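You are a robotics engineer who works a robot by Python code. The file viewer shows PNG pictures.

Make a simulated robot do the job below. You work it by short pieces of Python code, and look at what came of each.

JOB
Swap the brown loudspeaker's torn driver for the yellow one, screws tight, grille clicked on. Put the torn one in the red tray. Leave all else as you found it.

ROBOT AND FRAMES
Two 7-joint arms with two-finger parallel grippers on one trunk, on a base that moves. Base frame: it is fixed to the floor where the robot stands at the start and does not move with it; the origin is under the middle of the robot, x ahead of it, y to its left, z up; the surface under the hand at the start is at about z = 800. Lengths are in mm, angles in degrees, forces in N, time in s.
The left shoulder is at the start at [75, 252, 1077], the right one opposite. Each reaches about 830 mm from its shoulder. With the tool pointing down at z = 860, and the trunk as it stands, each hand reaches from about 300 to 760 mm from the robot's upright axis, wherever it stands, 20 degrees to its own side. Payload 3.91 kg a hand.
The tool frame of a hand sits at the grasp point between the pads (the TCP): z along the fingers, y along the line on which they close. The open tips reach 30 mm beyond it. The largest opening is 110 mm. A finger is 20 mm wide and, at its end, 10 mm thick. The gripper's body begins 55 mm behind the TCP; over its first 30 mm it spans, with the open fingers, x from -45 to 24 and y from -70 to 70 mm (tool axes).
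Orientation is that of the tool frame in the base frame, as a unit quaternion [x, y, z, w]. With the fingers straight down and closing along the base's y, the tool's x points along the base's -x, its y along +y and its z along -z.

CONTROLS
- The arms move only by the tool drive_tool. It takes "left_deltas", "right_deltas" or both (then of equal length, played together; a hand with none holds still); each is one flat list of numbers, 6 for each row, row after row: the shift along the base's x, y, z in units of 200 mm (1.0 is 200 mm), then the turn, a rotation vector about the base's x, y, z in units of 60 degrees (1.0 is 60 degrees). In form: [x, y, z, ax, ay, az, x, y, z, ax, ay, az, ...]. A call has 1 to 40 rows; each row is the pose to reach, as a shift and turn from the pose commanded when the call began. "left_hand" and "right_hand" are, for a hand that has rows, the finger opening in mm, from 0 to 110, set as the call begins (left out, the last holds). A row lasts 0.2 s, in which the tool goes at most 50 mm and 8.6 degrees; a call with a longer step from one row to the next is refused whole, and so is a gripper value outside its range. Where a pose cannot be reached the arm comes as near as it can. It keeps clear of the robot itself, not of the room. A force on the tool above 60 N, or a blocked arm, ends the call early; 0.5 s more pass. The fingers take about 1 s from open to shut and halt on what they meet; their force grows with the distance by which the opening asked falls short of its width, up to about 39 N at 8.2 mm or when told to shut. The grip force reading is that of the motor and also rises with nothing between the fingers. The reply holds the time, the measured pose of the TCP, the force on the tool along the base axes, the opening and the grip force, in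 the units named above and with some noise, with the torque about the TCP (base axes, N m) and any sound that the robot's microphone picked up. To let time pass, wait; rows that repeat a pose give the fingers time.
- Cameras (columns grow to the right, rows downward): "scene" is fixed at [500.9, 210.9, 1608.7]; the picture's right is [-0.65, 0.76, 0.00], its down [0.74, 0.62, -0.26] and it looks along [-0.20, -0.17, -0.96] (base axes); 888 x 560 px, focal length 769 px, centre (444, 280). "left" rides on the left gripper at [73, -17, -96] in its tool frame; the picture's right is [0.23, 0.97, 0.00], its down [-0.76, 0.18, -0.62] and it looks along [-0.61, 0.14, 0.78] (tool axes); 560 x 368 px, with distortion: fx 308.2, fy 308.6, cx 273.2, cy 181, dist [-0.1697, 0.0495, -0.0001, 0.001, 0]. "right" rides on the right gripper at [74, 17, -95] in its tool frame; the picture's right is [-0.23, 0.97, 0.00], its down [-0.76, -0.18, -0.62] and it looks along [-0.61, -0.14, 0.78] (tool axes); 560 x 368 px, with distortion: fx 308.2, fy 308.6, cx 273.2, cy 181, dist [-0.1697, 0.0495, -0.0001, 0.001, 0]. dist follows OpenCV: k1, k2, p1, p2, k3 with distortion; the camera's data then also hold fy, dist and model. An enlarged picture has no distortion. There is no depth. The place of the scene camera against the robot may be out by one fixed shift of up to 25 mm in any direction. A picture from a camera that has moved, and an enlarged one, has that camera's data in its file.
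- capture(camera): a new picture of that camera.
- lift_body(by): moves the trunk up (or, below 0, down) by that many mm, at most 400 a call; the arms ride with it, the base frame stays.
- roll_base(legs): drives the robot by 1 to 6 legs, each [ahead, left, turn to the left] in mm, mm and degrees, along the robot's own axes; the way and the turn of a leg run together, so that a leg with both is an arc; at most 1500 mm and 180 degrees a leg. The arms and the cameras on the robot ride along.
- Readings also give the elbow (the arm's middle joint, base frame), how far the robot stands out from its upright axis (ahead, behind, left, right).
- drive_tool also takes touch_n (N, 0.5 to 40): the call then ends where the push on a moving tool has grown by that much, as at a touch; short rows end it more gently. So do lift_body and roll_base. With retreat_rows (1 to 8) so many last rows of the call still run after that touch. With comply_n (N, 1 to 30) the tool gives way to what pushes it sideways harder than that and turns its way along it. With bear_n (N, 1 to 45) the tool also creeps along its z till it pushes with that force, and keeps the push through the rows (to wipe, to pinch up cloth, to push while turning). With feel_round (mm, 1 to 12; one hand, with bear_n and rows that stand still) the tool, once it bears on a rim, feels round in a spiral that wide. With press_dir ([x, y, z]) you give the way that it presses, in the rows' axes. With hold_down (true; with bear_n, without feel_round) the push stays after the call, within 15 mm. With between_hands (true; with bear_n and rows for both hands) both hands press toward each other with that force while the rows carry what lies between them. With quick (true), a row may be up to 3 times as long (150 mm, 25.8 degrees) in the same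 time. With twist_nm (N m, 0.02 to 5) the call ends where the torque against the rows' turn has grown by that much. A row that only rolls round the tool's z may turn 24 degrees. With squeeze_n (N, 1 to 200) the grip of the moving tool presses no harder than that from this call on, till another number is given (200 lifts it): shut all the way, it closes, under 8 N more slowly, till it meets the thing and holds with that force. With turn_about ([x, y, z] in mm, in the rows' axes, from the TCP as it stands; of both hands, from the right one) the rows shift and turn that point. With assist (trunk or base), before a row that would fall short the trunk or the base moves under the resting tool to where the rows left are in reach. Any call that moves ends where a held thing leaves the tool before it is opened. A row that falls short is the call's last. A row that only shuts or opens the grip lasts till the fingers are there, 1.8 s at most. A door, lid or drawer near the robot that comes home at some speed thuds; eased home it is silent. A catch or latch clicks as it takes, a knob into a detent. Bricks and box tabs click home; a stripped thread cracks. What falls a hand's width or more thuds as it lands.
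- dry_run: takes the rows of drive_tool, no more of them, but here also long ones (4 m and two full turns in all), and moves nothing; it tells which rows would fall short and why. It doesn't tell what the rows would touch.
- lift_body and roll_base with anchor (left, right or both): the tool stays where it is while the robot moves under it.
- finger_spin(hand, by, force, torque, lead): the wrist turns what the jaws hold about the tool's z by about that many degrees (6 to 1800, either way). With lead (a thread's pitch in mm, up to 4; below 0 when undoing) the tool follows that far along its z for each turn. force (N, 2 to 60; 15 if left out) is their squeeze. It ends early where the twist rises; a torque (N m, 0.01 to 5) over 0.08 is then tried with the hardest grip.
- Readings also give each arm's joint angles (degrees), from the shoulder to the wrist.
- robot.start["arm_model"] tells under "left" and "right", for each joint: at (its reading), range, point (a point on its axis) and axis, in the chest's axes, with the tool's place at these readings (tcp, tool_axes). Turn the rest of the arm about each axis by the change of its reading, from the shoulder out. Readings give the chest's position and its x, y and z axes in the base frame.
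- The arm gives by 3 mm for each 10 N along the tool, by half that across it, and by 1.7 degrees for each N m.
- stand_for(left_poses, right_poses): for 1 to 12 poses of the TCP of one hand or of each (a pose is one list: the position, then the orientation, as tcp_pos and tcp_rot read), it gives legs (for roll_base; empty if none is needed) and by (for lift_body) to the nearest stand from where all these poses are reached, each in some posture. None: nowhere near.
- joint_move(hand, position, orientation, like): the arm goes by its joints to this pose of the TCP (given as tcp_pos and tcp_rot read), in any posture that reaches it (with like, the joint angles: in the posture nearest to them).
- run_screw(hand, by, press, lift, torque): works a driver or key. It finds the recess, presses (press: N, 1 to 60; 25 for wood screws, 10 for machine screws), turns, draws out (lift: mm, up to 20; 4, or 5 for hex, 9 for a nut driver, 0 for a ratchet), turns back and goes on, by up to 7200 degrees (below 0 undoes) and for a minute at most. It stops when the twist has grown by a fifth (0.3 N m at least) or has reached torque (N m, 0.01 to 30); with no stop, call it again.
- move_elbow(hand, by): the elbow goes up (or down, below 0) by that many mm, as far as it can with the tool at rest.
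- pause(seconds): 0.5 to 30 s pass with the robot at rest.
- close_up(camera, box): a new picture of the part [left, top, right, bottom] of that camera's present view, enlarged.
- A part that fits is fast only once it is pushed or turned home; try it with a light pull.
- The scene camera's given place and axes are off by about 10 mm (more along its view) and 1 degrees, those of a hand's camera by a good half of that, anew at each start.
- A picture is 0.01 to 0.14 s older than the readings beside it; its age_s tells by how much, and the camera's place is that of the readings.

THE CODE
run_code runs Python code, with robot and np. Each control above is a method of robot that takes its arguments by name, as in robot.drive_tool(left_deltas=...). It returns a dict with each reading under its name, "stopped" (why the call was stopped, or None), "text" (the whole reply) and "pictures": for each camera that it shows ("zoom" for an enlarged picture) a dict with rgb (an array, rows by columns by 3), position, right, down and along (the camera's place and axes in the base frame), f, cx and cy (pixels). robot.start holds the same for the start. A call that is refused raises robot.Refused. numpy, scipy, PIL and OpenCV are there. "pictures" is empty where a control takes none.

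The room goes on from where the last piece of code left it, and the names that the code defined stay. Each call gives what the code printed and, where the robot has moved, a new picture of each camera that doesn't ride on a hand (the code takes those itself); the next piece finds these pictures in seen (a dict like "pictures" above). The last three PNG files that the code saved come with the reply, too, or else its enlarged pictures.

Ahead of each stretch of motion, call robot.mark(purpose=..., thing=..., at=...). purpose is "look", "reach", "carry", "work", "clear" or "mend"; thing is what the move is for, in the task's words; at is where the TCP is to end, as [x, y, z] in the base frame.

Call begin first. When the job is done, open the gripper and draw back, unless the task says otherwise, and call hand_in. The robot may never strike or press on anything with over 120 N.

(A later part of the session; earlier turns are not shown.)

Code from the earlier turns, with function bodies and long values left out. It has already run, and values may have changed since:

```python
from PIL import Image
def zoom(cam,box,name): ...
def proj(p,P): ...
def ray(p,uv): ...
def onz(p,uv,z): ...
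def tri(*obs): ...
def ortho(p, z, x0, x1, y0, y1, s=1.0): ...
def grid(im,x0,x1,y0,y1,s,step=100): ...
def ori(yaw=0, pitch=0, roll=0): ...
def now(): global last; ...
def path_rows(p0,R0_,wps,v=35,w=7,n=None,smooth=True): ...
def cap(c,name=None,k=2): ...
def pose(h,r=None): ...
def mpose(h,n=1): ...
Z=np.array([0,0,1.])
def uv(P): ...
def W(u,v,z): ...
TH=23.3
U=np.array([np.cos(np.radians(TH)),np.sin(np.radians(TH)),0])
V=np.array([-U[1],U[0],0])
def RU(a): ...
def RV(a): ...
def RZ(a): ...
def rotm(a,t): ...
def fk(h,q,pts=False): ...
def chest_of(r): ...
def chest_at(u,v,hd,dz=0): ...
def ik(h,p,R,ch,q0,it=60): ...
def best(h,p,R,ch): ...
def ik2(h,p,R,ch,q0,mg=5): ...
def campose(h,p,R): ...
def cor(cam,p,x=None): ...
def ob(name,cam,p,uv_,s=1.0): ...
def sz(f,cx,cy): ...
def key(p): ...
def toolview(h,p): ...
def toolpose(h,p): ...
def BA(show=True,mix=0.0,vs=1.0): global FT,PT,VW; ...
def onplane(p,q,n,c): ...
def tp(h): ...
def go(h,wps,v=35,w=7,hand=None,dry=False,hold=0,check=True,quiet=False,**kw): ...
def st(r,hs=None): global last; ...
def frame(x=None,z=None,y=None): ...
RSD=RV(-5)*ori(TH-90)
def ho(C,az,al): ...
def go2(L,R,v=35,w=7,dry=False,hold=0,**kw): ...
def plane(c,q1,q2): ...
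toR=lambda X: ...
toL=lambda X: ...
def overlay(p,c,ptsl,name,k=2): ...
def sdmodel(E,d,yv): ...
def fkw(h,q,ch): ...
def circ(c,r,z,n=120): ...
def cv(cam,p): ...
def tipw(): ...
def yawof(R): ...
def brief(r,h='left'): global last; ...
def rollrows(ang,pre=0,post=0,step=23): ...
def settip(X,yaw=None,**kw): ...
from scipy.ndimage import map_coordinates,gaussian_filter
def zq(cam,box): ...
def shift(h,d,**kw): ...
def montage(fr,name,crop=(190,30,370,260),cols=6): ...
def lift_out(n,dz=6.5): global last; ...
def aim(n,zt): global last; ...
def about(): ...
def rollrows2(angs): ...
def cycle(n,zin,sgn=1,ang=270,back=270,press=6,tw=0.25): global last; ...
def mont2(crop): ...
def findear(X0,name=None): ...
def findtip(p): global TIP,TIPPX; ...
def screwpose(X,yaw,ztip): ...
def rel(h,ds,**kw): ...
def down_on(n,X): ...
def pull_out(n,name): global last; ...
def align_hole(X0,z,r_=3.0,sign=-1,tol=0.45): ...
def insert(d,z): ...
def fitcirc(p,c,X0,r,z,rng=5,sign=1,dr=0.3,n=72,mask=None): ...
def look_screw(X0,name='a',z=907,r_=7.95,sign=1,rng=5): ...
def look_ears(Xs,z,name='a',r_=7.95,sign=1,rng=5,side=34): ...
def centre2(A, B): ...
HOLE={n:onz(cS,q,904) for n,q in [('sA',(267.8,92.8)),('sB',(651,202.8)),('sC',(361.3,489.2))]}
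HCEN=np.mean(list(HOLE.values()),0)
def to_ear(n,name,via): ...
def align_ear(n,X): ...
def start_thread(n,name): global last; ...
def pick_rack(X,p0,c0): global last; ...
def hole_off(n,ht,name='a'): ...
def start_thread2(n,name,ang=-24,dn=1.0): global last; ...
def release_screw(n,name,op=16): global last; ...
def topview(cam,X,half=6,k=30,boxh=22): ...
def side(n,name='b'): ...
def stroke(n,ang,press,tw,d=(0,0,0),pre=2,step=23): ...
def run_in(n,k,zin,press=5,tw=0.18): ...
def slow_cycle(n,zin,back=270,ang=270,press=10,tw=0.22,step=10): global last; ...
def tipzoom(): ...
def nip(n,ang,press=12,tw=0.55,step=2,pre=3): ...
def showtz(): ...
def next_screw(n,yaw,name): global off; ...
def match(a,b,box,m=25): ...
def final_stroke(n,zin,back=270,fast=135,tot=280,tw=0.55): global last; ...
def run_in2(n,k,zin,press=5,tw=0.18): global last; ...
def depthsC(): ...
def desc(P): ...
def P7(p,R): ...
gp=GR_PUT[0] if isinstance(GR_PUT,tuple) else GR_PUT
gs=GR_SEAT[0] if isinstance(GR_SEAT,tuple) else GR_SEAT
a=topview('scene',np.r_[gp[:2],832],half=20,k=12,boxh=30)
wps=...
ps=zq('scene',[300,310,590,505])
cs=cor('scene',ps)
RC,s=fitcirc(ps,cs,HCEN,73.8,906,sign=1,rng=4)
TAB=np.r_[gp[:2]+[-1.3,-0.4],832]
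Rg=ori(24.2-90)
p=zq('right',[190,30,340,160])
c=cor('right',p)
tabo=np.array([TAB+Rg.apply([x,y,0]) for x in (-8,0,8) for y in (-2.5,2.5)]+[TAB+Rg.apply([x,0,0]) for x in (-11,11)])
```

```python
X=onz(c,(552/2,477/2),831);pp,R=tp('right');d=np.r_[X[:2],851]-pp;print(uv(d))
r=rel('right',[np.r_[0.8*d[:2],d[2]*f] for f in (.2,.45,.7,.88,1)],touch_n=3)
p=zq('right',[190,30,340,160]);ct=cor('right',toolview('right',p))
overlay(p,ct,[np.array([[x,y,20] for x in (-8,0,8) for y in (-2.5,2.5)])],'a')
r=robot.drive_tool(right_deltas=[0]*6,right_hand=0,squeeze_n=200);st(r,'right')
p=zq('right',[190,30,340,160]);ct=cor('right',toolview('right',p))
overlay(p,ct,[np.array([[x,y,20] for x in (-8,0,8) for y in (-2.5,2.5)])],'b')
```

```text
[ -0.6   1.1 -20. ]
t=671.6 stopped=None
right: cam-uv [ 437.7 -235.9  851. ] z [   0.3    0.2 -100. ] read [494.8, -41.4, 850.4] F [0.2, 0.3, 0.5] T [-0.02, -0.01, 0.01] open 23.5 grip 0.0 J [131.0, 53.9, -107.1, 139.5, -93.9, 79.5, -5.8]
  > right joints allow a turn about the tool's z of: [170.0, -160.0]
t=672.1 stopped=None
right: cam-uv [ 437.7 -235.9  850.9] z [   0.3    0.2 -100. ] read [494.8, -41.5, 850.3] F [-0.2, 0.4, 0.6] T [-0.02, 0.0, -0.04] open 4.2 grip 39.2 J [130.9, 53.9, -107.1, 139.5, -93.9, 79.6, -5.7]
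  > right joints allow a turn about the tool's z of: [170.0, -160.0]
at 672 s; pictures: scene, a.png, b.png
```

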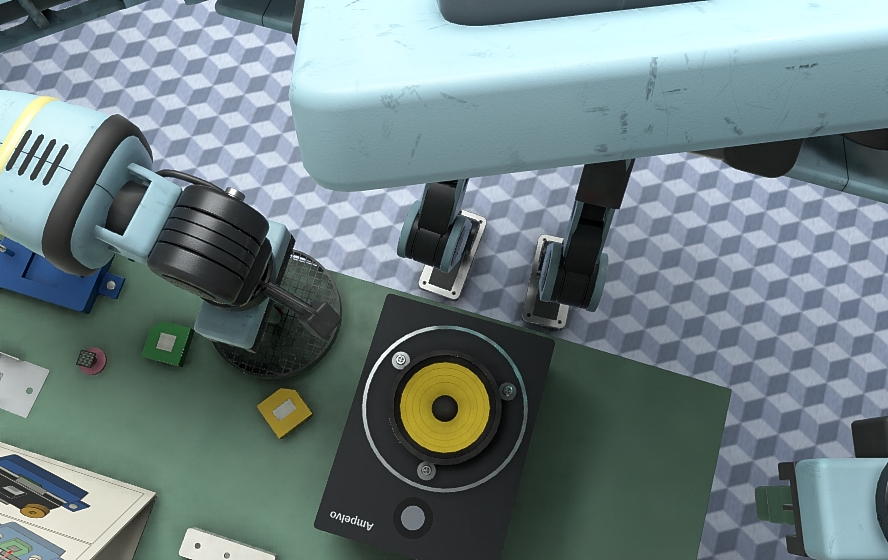

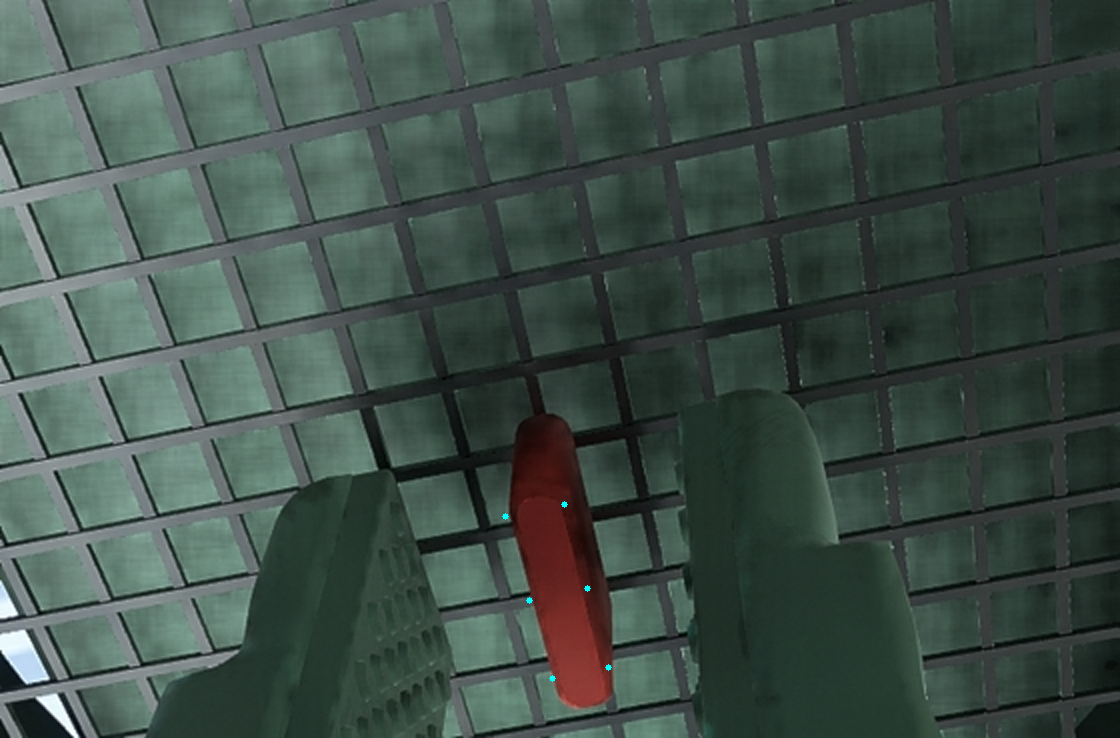

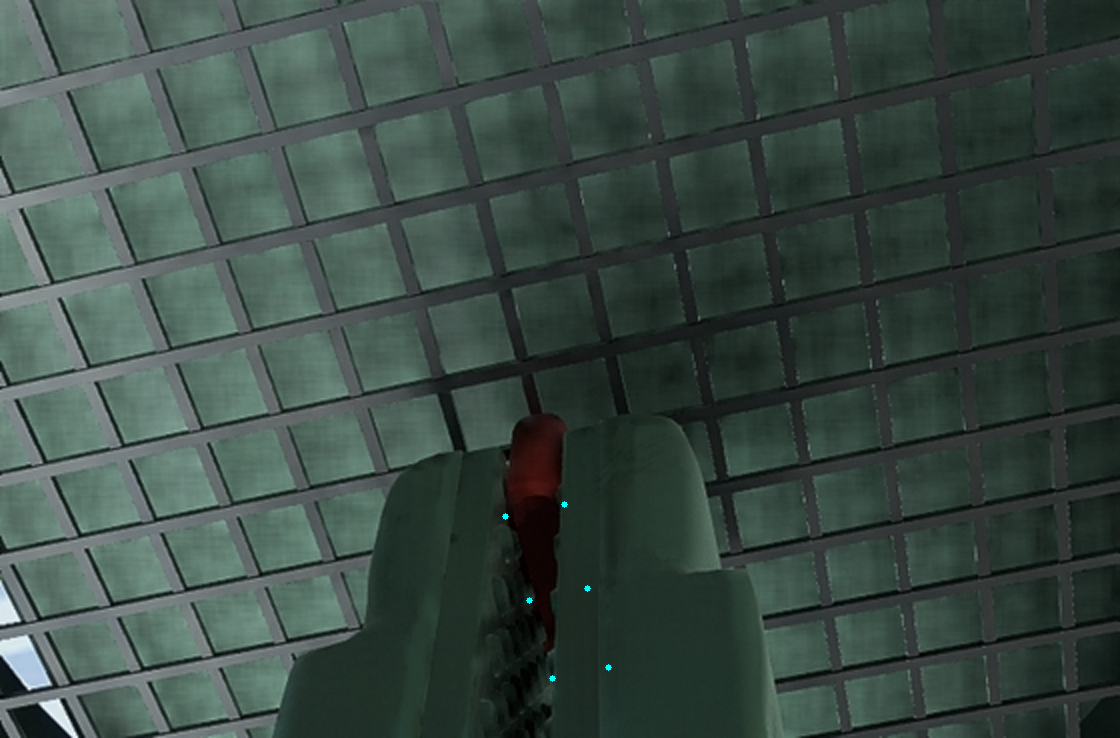

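```python
pp,R=tp('right');Rg2=ori(TH-90+0.5)
tgt=np.r_[RC[:2],963]-Rg2.apply([-0.7,0,0])
robot.mark(purpose='carry',thing='grille',at=np.r_[tgt[:2],955].tolist())
r=go('right',[(pp+[0,0,15],None),(W(445,-228,935),Rg2),(W(455,-195,985),Rg2),(tgt+[0,0,25]-15*V,Rg2),(tgt+[0,0,14],Rg2),(tgt,Rg2)],v=24)
p=zq('right',[100,0,440,260]);c=cor('right',p);pp,R=tp('right');G=pp+R.apply([-0.7,0,51])
overlay(p,c,[circ(RC,73.8,906,60),circ(G,70,G[2]+16,60)],'a')
zoom('scene',[300,310,590,505],'b');print(uv(G-RC))
```

```text
t=675.6 stopped=None
right: cam-uv [485.8 -33.4 963.3] z [   0.     0.1 -100. ] read [460.7, 163.3, 962.9] F [-0.3, -0.5, -1.0] T [0.0, 0.0, -0.01] open 4.2 grip 38.9 J [142.0, 15.3, -95.8, 110.2, -71.7, 83.1, 2.2]
  > right joints allow a turn about the tool's z of: [180.0, -170.0]
b (560, 888, 3) {'position': array([ 500.9,  210.9, 1608.7]), 'right': array([-0.6464,  0.763 ,  0.    ]), 'down': array([ 0.7359,  0.6234, -0.2642]), 'along': array([-0.2016, -0.1708, -0.9645]), 'f': 2209.3, 'cx': 441.1, 'cy': -86.2, 'age_s': 0.091}
[-2.   0.9  6.3]
at 676 s; pictures: scene, a.png, b.png
```

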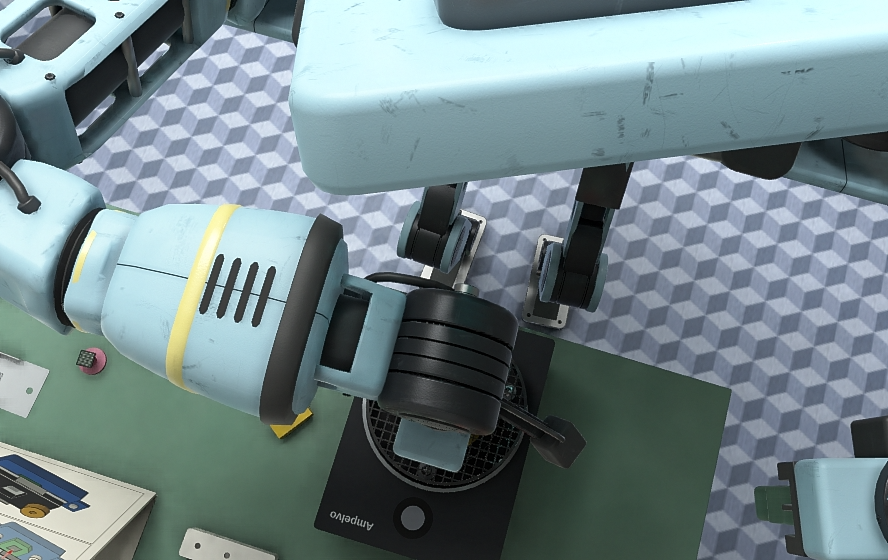

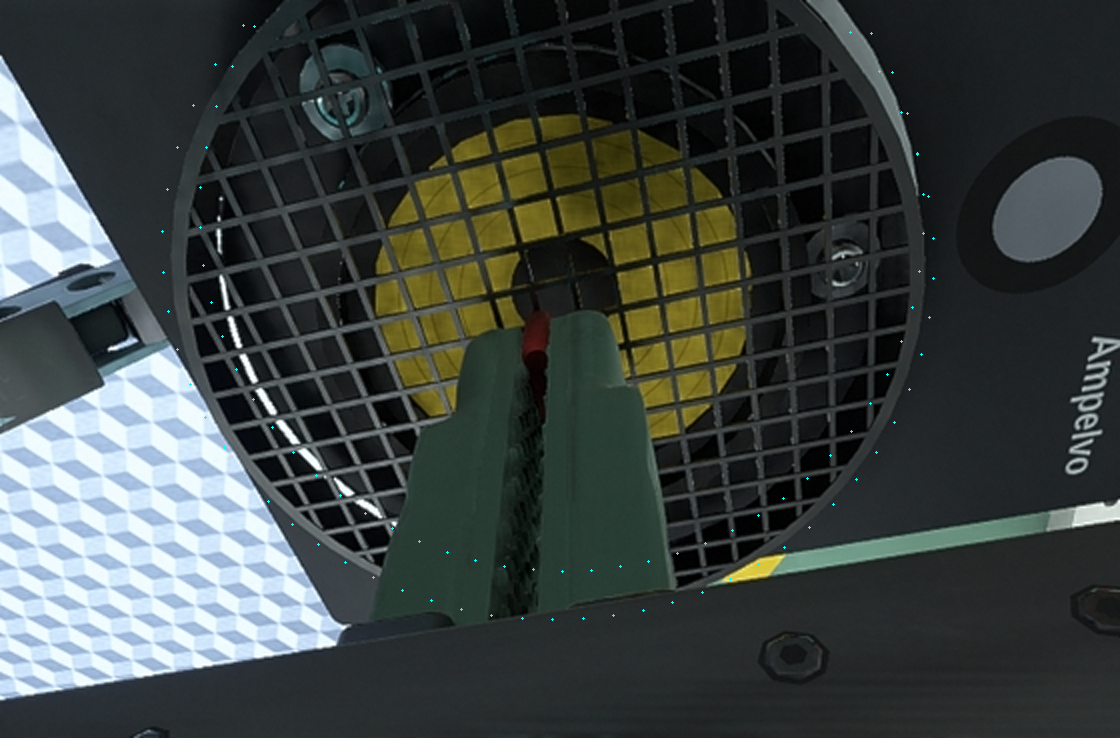

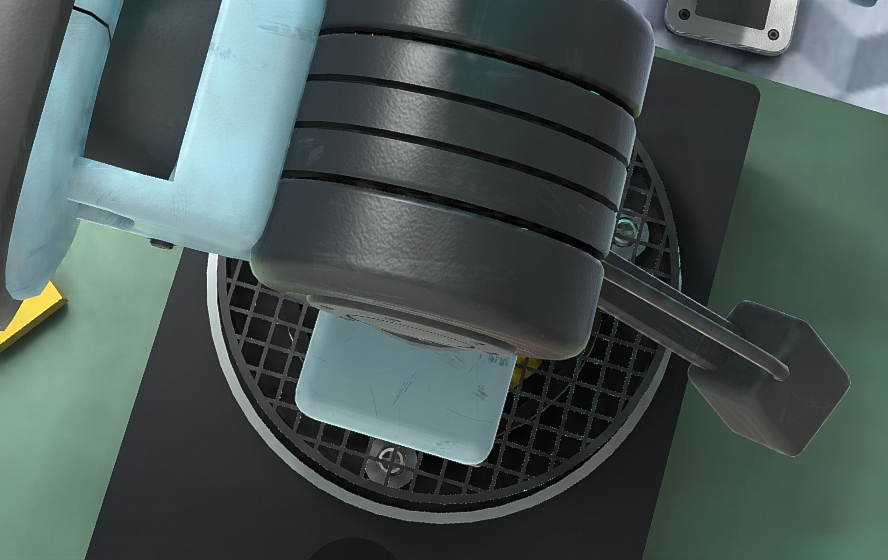

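```python
ims=[]
for i in range(6):
    ps=zq('scene',[350,370,540,500]);ims.append(ps['rgb'].astype(float))
cs=cor('scene',ps);im=np.mean(ims,0);g=gaussian_filter(np.log(im.mean(2)+8),0.8)
zt=926.5
angs=np.arange(-62,135,1.0);rs=np.arange(60,80,0.1)
def projn(c,P): return np.array([proj(c,x)[0] for x in P])
pol=[]
for a in angs:
    e=np.array([np.cos(np.radians(a)),np.sin(np.radians(a)),0]);Q=projn(cs,[np.r_[RC[:2],zt]+e*60,np.r_[RC[:2],zt]+e*80])
    q=Q[0]+(Q[1]-Q[0])*((rs-60)/20)[:,None];pol.append(map_coordinates(g,[q[:,1],q[:,0]],order=1))
pol=np.array(pol).T;v=np.clip((pol-pol.min())/(pol.max()-pol.min())*300,0,255).astype(np.uint8)
Image.fromarray(v).resize((len(angs)*5,len(rs)*4),Image.BICUBIC).save('a.png')
Image.fromarray((255*(im/255)**0.6).astype(np.uint8)).save('b.png')
```

```text
at 676 s; pictures: a.png, b.png
```

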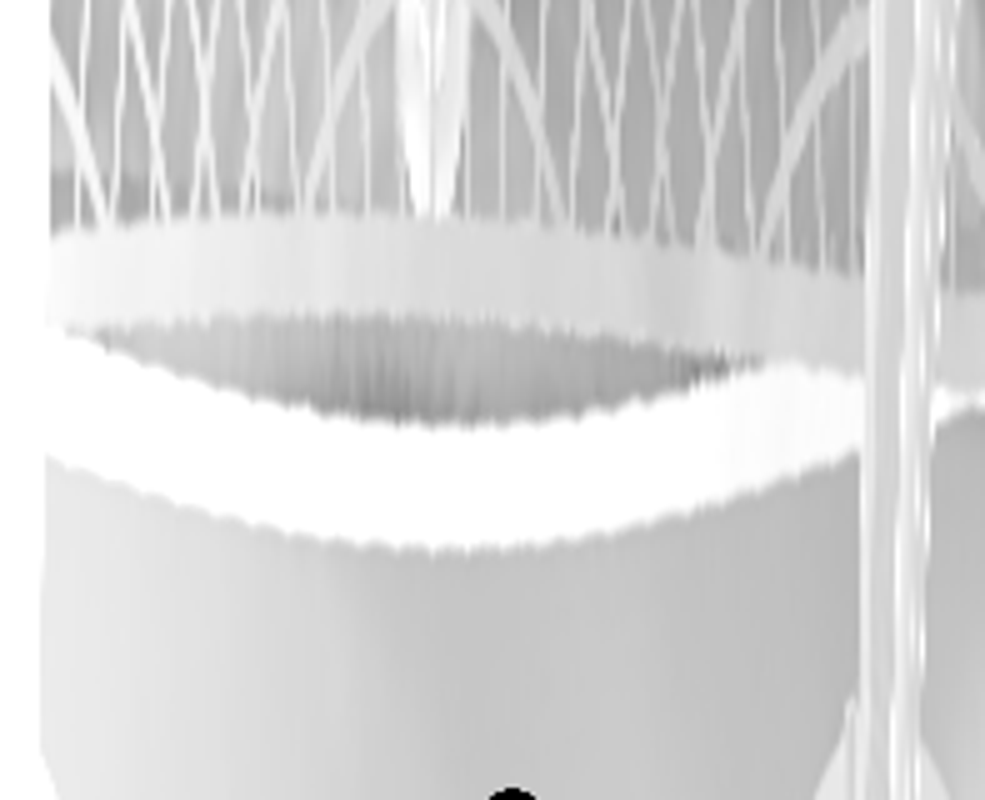

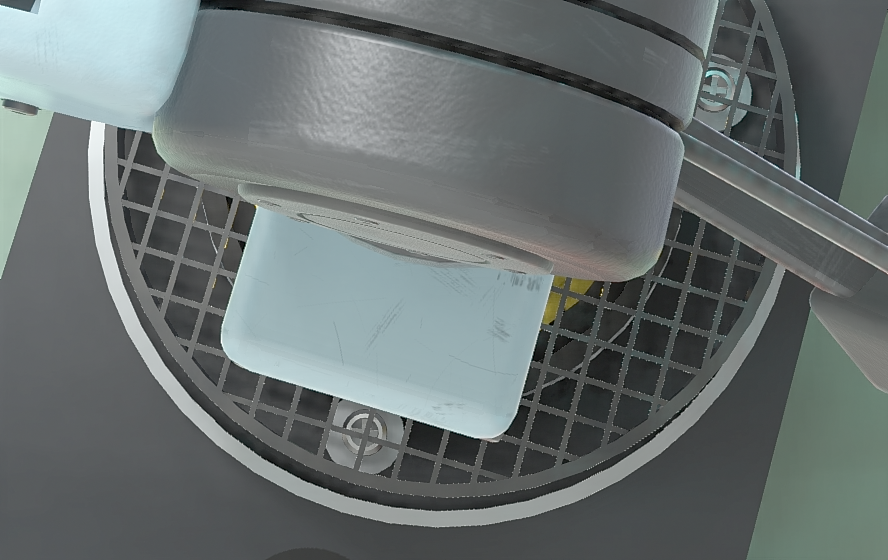

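```python
r=rel('right',[[1.2,0,-1],[2,0,-2.5]]+[[2,0,-k] for k in np.arange(4,13,1.0)],touch_n=3)
zoom('scene',[350,370,540,500],'b');p=zq('right',[100,0,440,260]);Image.fromarray(p['rgb']).resize((1120,738),Image.LANCZOS).save('a.png')
```

```text
t=677.8 stopped=stopped in row 9 (right hand): the force on the tool changed by as much as was asked; the commanded pose now lies on the row's line, as far along as the tool got
right: cam-uv [488.  -34.1 955.9] z [  -0.1    0.3 -100. ] read [462.8, 163.2, 955.7] F [-2.2, -0.1, -1.9] T [0.02, -0.05, -0.01] open 4.2 grip 39.4 J [141.3, 15.4, -96.4, 110.2, -72.6, 82.6, 2.0]
  > right joints allow a turn about the tool's z of: [180.0, -170.0]
  > heard: snap
b (560, 888, 3) {'position': array([ 500.9,  210.9, 1608.7]), 'right': array([-0.6464,  0.763 ,  0.    ]), 'down': array([ 0.7359,  0.6234, -0.2642]), 'along': array([-0.2016, -0.1708, -0.9645]), 'f': 3313.9, 'cx': 439.7, 'cy': -387.7, 'age_s': 0.094}
at 678 s; pictures: scene, b.png, a.png
```

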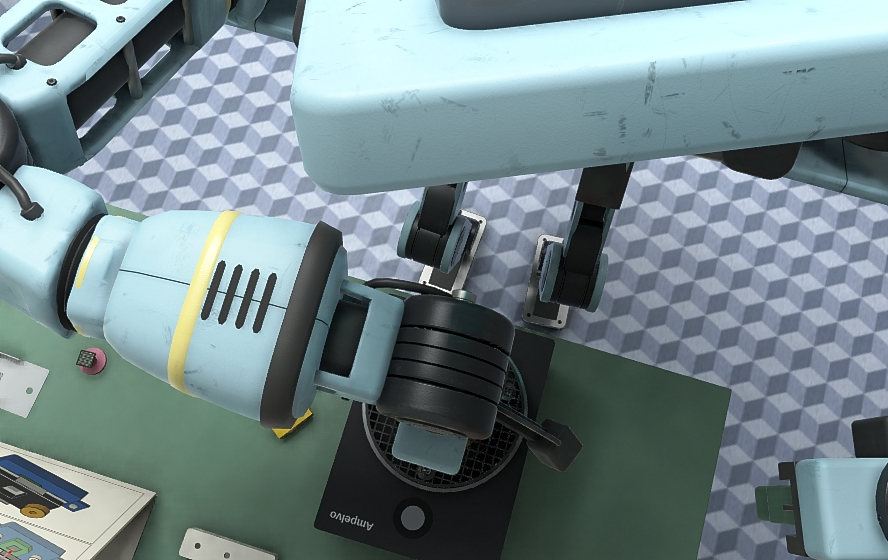

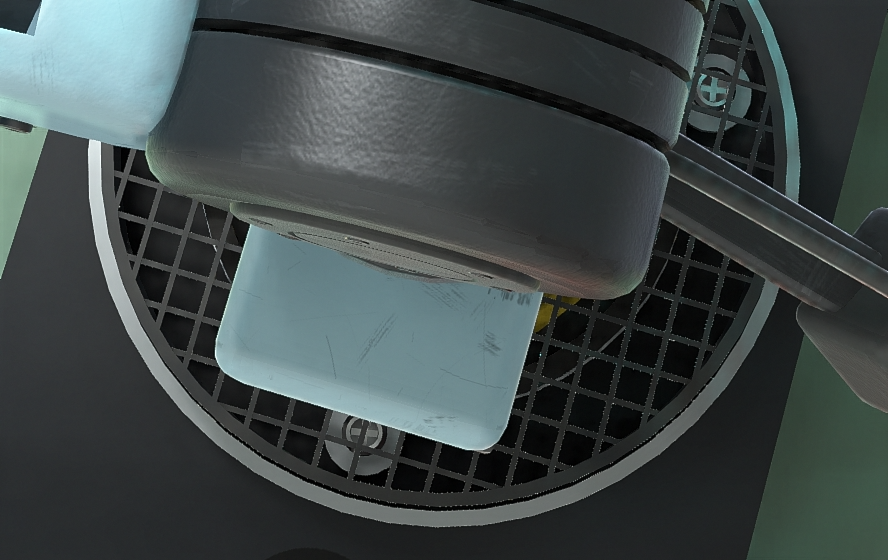

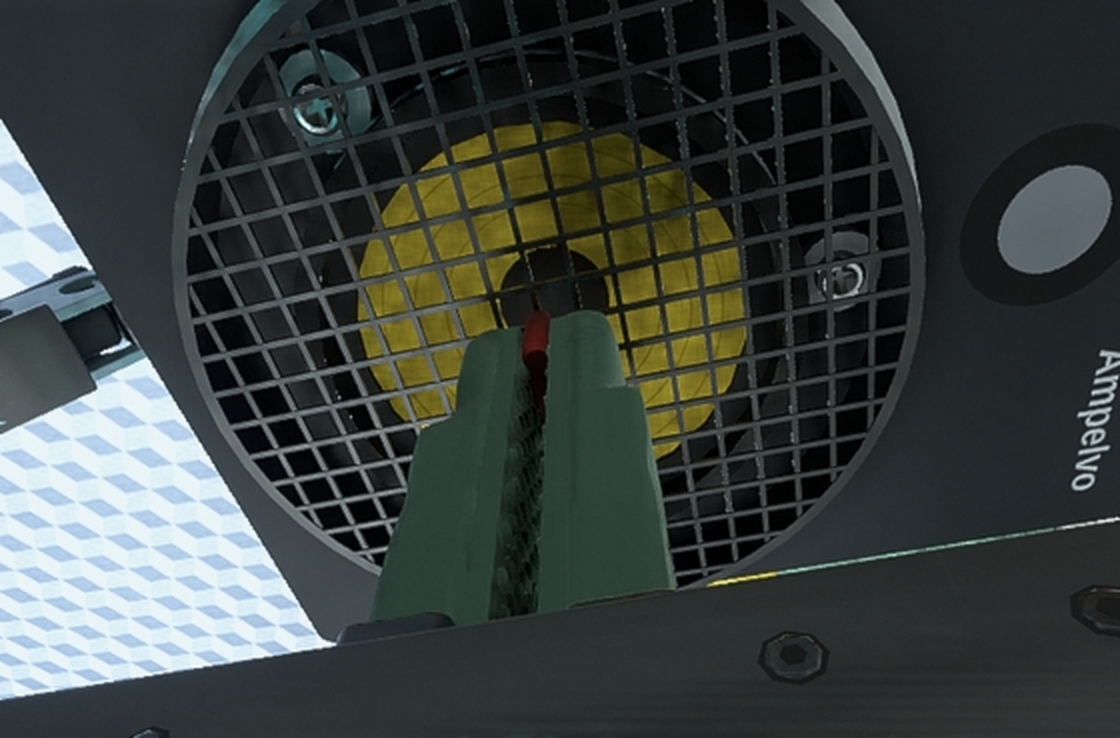

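```python
pp,R=tp('right');robot.mark(purpose='work',thing='grille',at=pp.tolist())
r=rel('right',[[-0.2,0,-1],[-0.3,0,-2.2],[-0.3,0,-3],[-0.3,0,-3]]);print(r.get('right_mean force'))
Fz=r['right_ft_force'][2]
```

```text
t=678.7 stopped=None
right: cam-uv [488.  -34.2 955.9] z [  -0.1    0.2 -100. ] read [462.8, 163.3, 955.7] F [-1.9, -3.0, 4.1] T [-0.08, 0.03, 0.04] open 4.2 grip 38.9 J [141.2, 15.4, -96.4, 110.1, -72.6, 82.7, 2.0]
  > right joints allow a turn about the tool's z of: [180.0, -170.0]
None
at 679 s; pictures: scene
```

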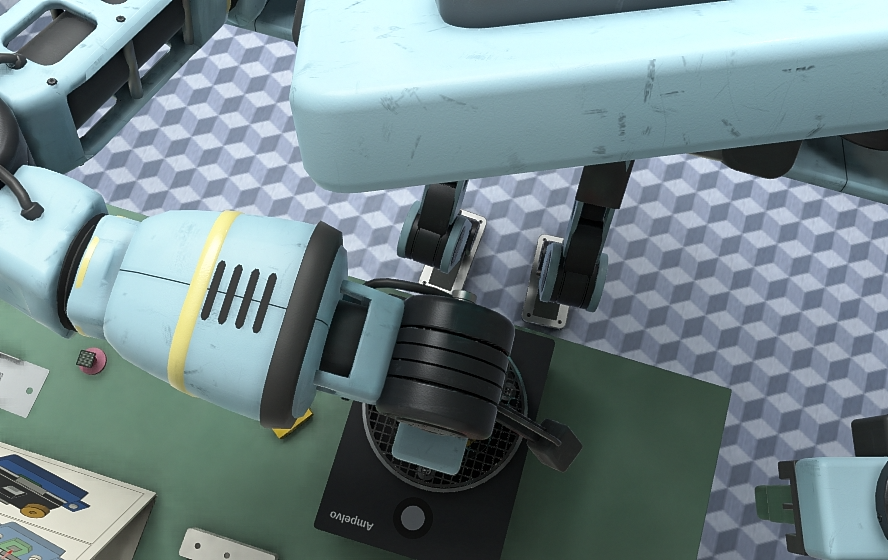

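```python
r=rel('right',[[-0.2,0,1.5],[-0.3,0,3],[-0.3,0,4],[-0.3,0,4],[-0.3,0,4]]);print(r.get('right_mean force'))
p=zq('right',[100,0,440,260]);Image.fromarray(p['rgb']).resize((1120,738),Image.LANCZOS).save('a.png')
```

```text
t=679.8 stopped=None
right: cam-uv [488.  -34.1 955.9] z [  -0.1    0.2 -100. ] read [462.8, 163.2, 955.7] F [-1.7, -0.3, -6.0] T [-0.01, 0.04, -0.02] open 4.2 grip 38.7 J [141.2, 15.4, -96.3, 110.3, -72.6, 82.7, 2.1]
  > right joints allow a turn about the tool's z of: [180.0, -170.0]
[-0.56, 0.48, -5.46]
at 680 s; pictures: scene, a.png
```

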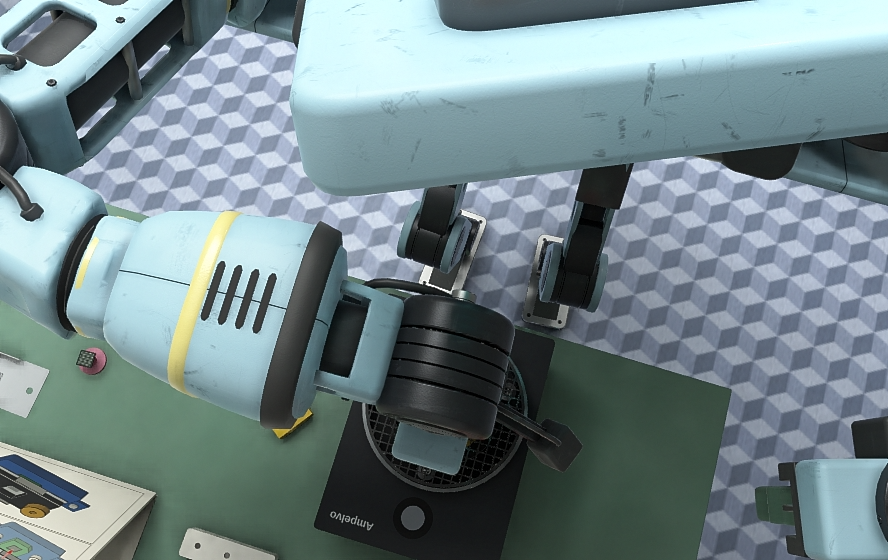

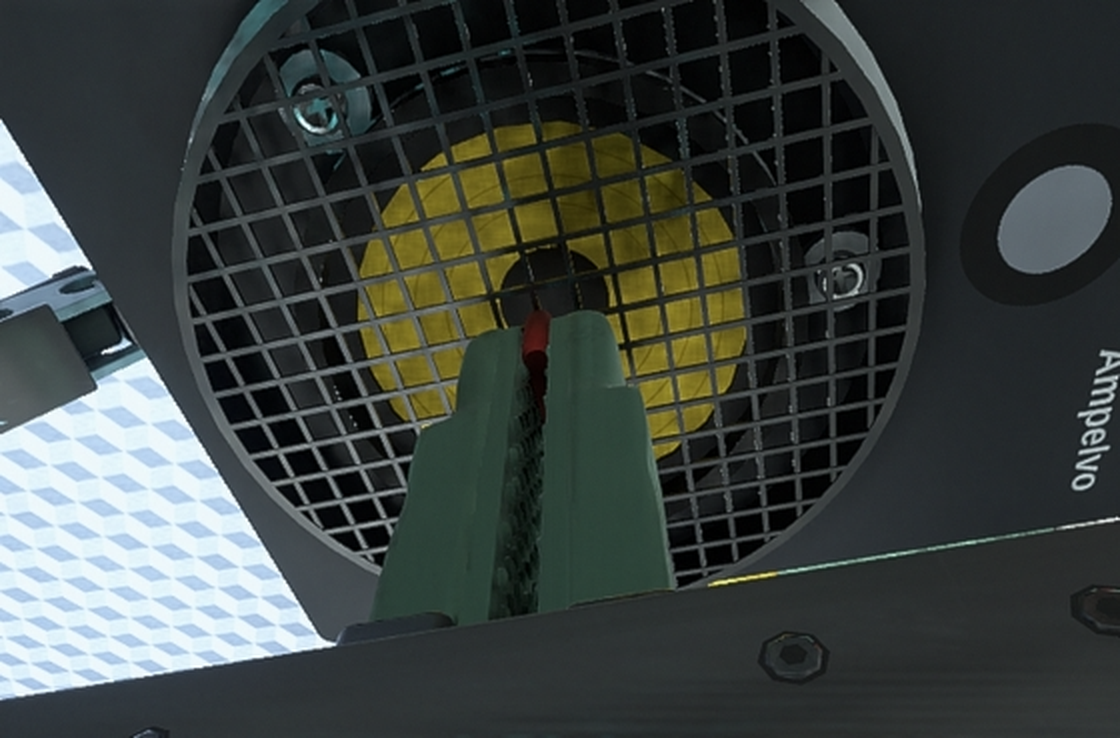

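```python
END=W(490,-235,1060)
robot.mark(purpose='clear',thing='grille',at=END.tolist())
r=rel('right',[[0,0,-2.3]])
r=robot.drive_tool(right_deltas=[0]*6,right_hand=30);st(r,'right')
pp,R=tp('right')
r=go('right',[(pp+[0,0,35],None),(pp+[0,0,70]-25*V,None),(END,None)],v=28)
zoom('scene',[300,290,590,560],'a');cap('right','b');cap('left','c');
```

```text
t=680.2 stopped=None
right: cam-uv [488.  -34.1 955.9] z [  -0.1    0.2 -100. ] read [462.8, 163.2, 955.7] F [-0.6, 0.4, -1.8] T [-0.01, 0.06, -0.02] open 4.2 grip 38.9 J [141.2, 15.4, -96.3, 110.2, -72.6, 82.7, 2.1]
  > right joints allow a turn about the tool's z of: [180.0, -170.0]
t=681.0 stopped=None
right: cam-uv [488.1 -34.1 956. ] z [  -0.1    0.3 -100. ] read [462.8, 163.3, 955.8] F [0.0, -0.4, -0.3] T [0.01, -0.03, 0.02] open 30.0 grip 0.1 J [141.2, 15.4, -96.3, 110.2, -72.6, 82.7, 2.1]
  > right joints allow a turn about the tool's z of: [180.0, -170.0]
t=683.6 stopped=None
right: cam-uv [ 490.8 -235.2 1059.6] z [   0.1    0.4 -100. ] read [544.8, -20.3, 1059.4] F [0.5, -0.1, 0.0] T [0.01, 0.0, -0.02] open 30.0 grip 0.1 J [149.4, 49.2, -88.8, 119.1, -63.0, 100.0, -18.1]
  > right joints allow a turn about the tool's z of: [190.0, -160.0]
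a (560, 888, 3) {'position': array([ 500.9,  210.9, 1608.7]), 'right': array([-0.6464,  0.763 ,  0.    ]), 'down': array([ 0.7359,  0.6234, -0.2642]), 'along': array([-0.2016, -0.1708, -0.9645]), 'f': 1595.6, 'cx': 441.9, 'cy': -20.7, 'age_s': 0.109}
at 684 s; pictures: scene, a.png, b.png, c.png
```

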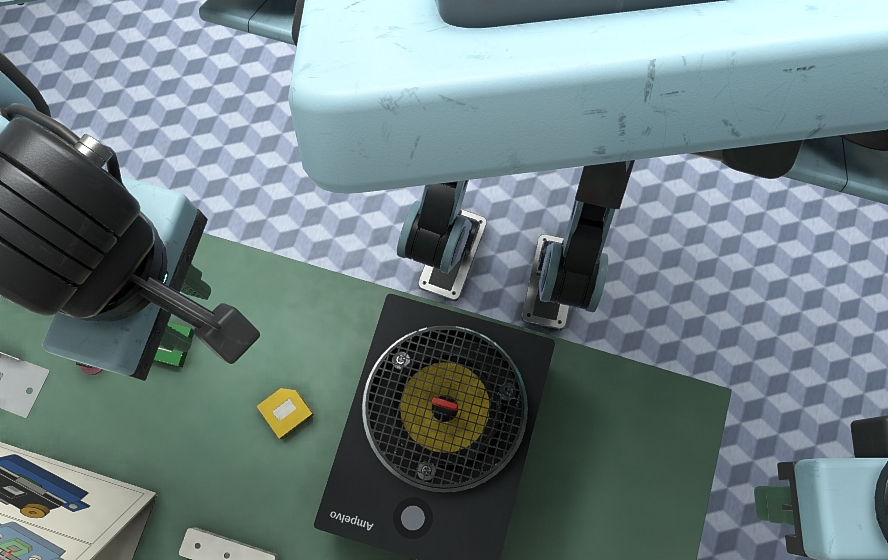

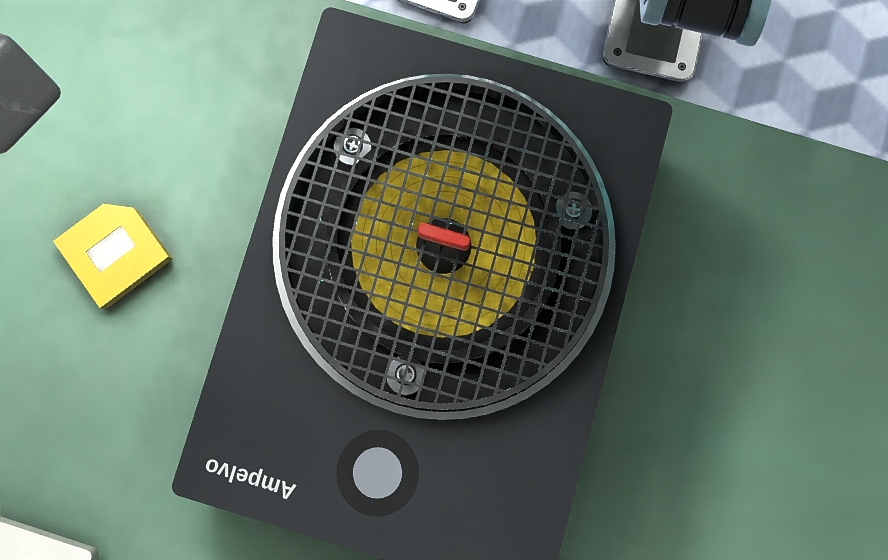

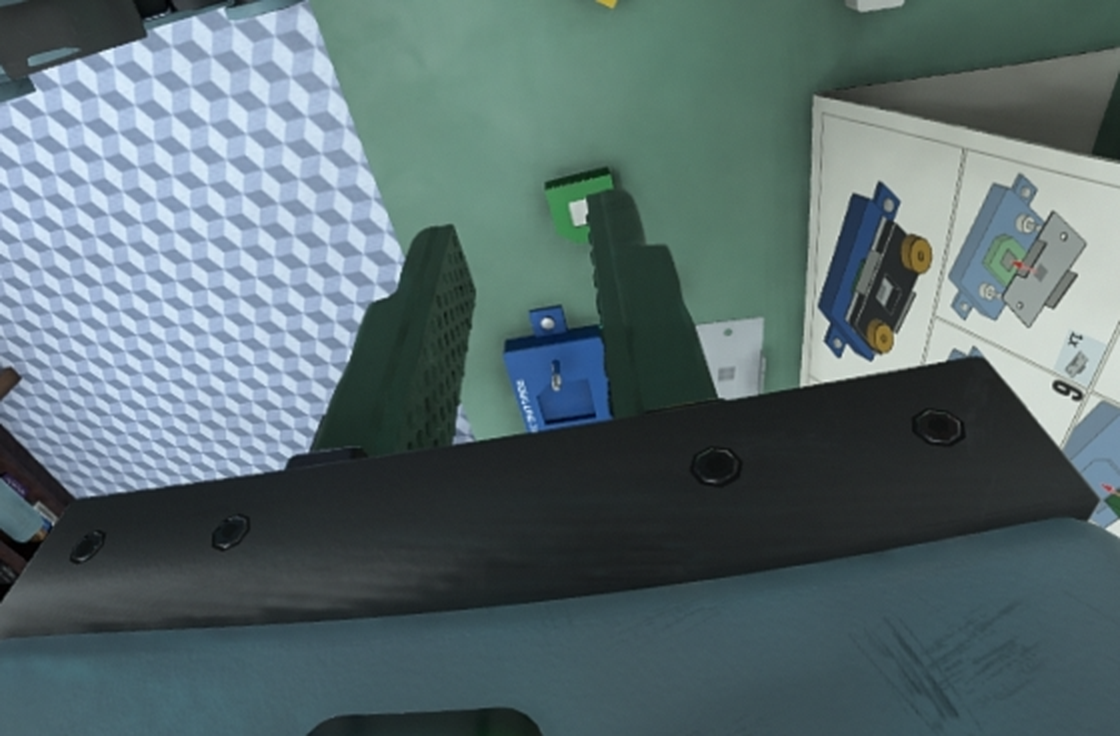

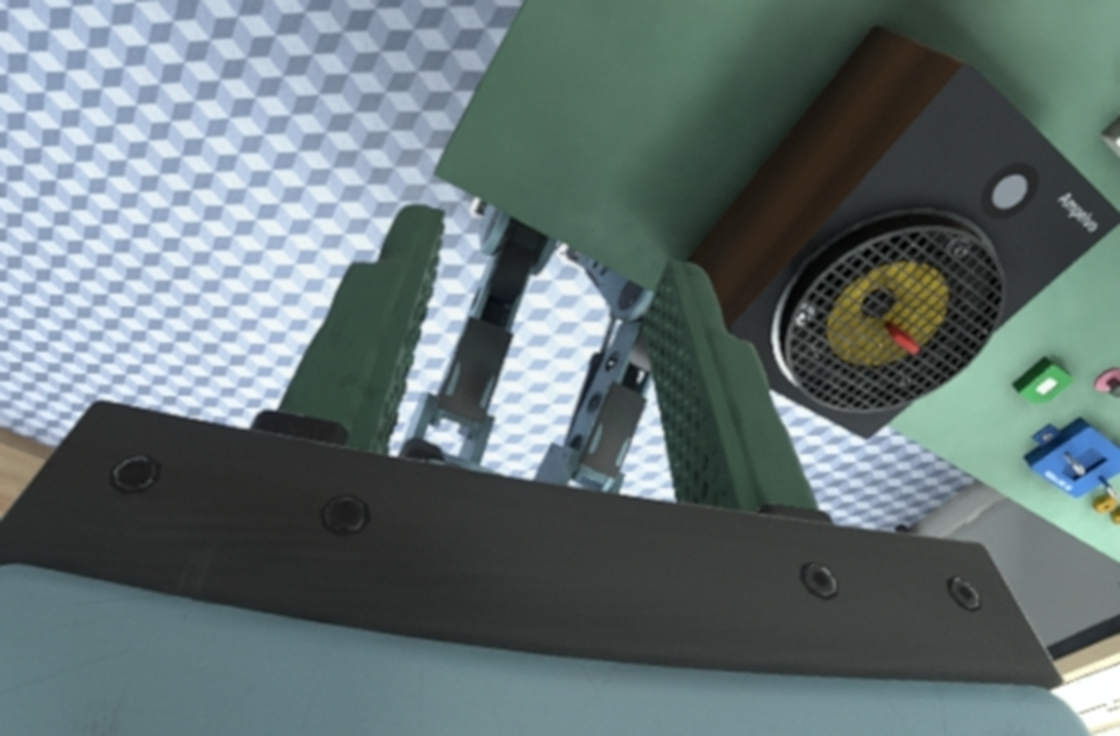

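```python
s0=robot.start['pictures']['scene']['rgb'];s1=cap('scene')['rgb']
Image.fromarray(np.vstack([s0[170:],s1[170:],((s0[170:].astype(int)+s1[170:])//2).astype(np.uint8)])).save('a.png')
zoom('left',[375,90,515,215],'b');
```

```text
b (369, 560, 3) {'position': array([ 415.7,  452. , 1207.1]), 'right': array([ 8.032e-01, -5.958e-01, -4.000e-04]), 'down': array([-0.4653, -0.6277,  0.6241]), 'along': array([-0.372 , -0.5011, -0.7814]), 'f': 813.7, 'cx': -215.1, 'cy': 269.3, 'age_s': 0.082}
at 684 s; pictures: a.png, b.png
```

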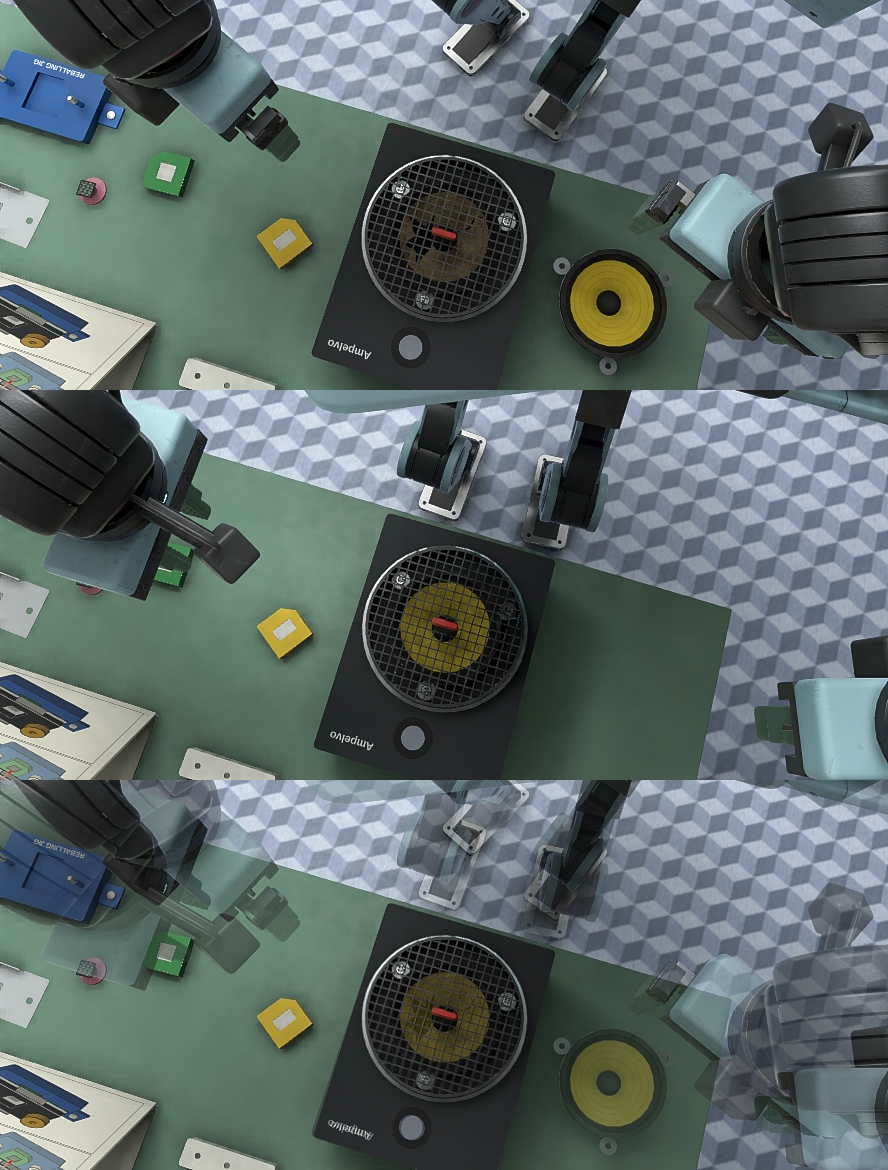

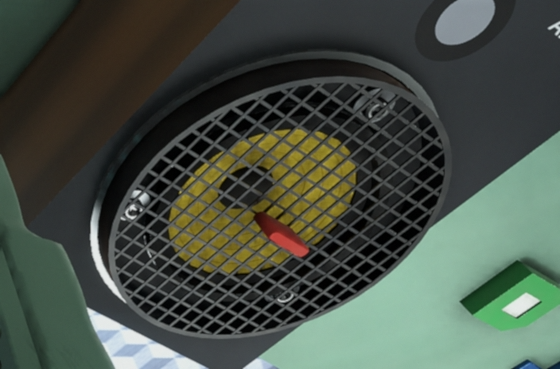

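Request:
hand_in()

```text
Handed in.
```

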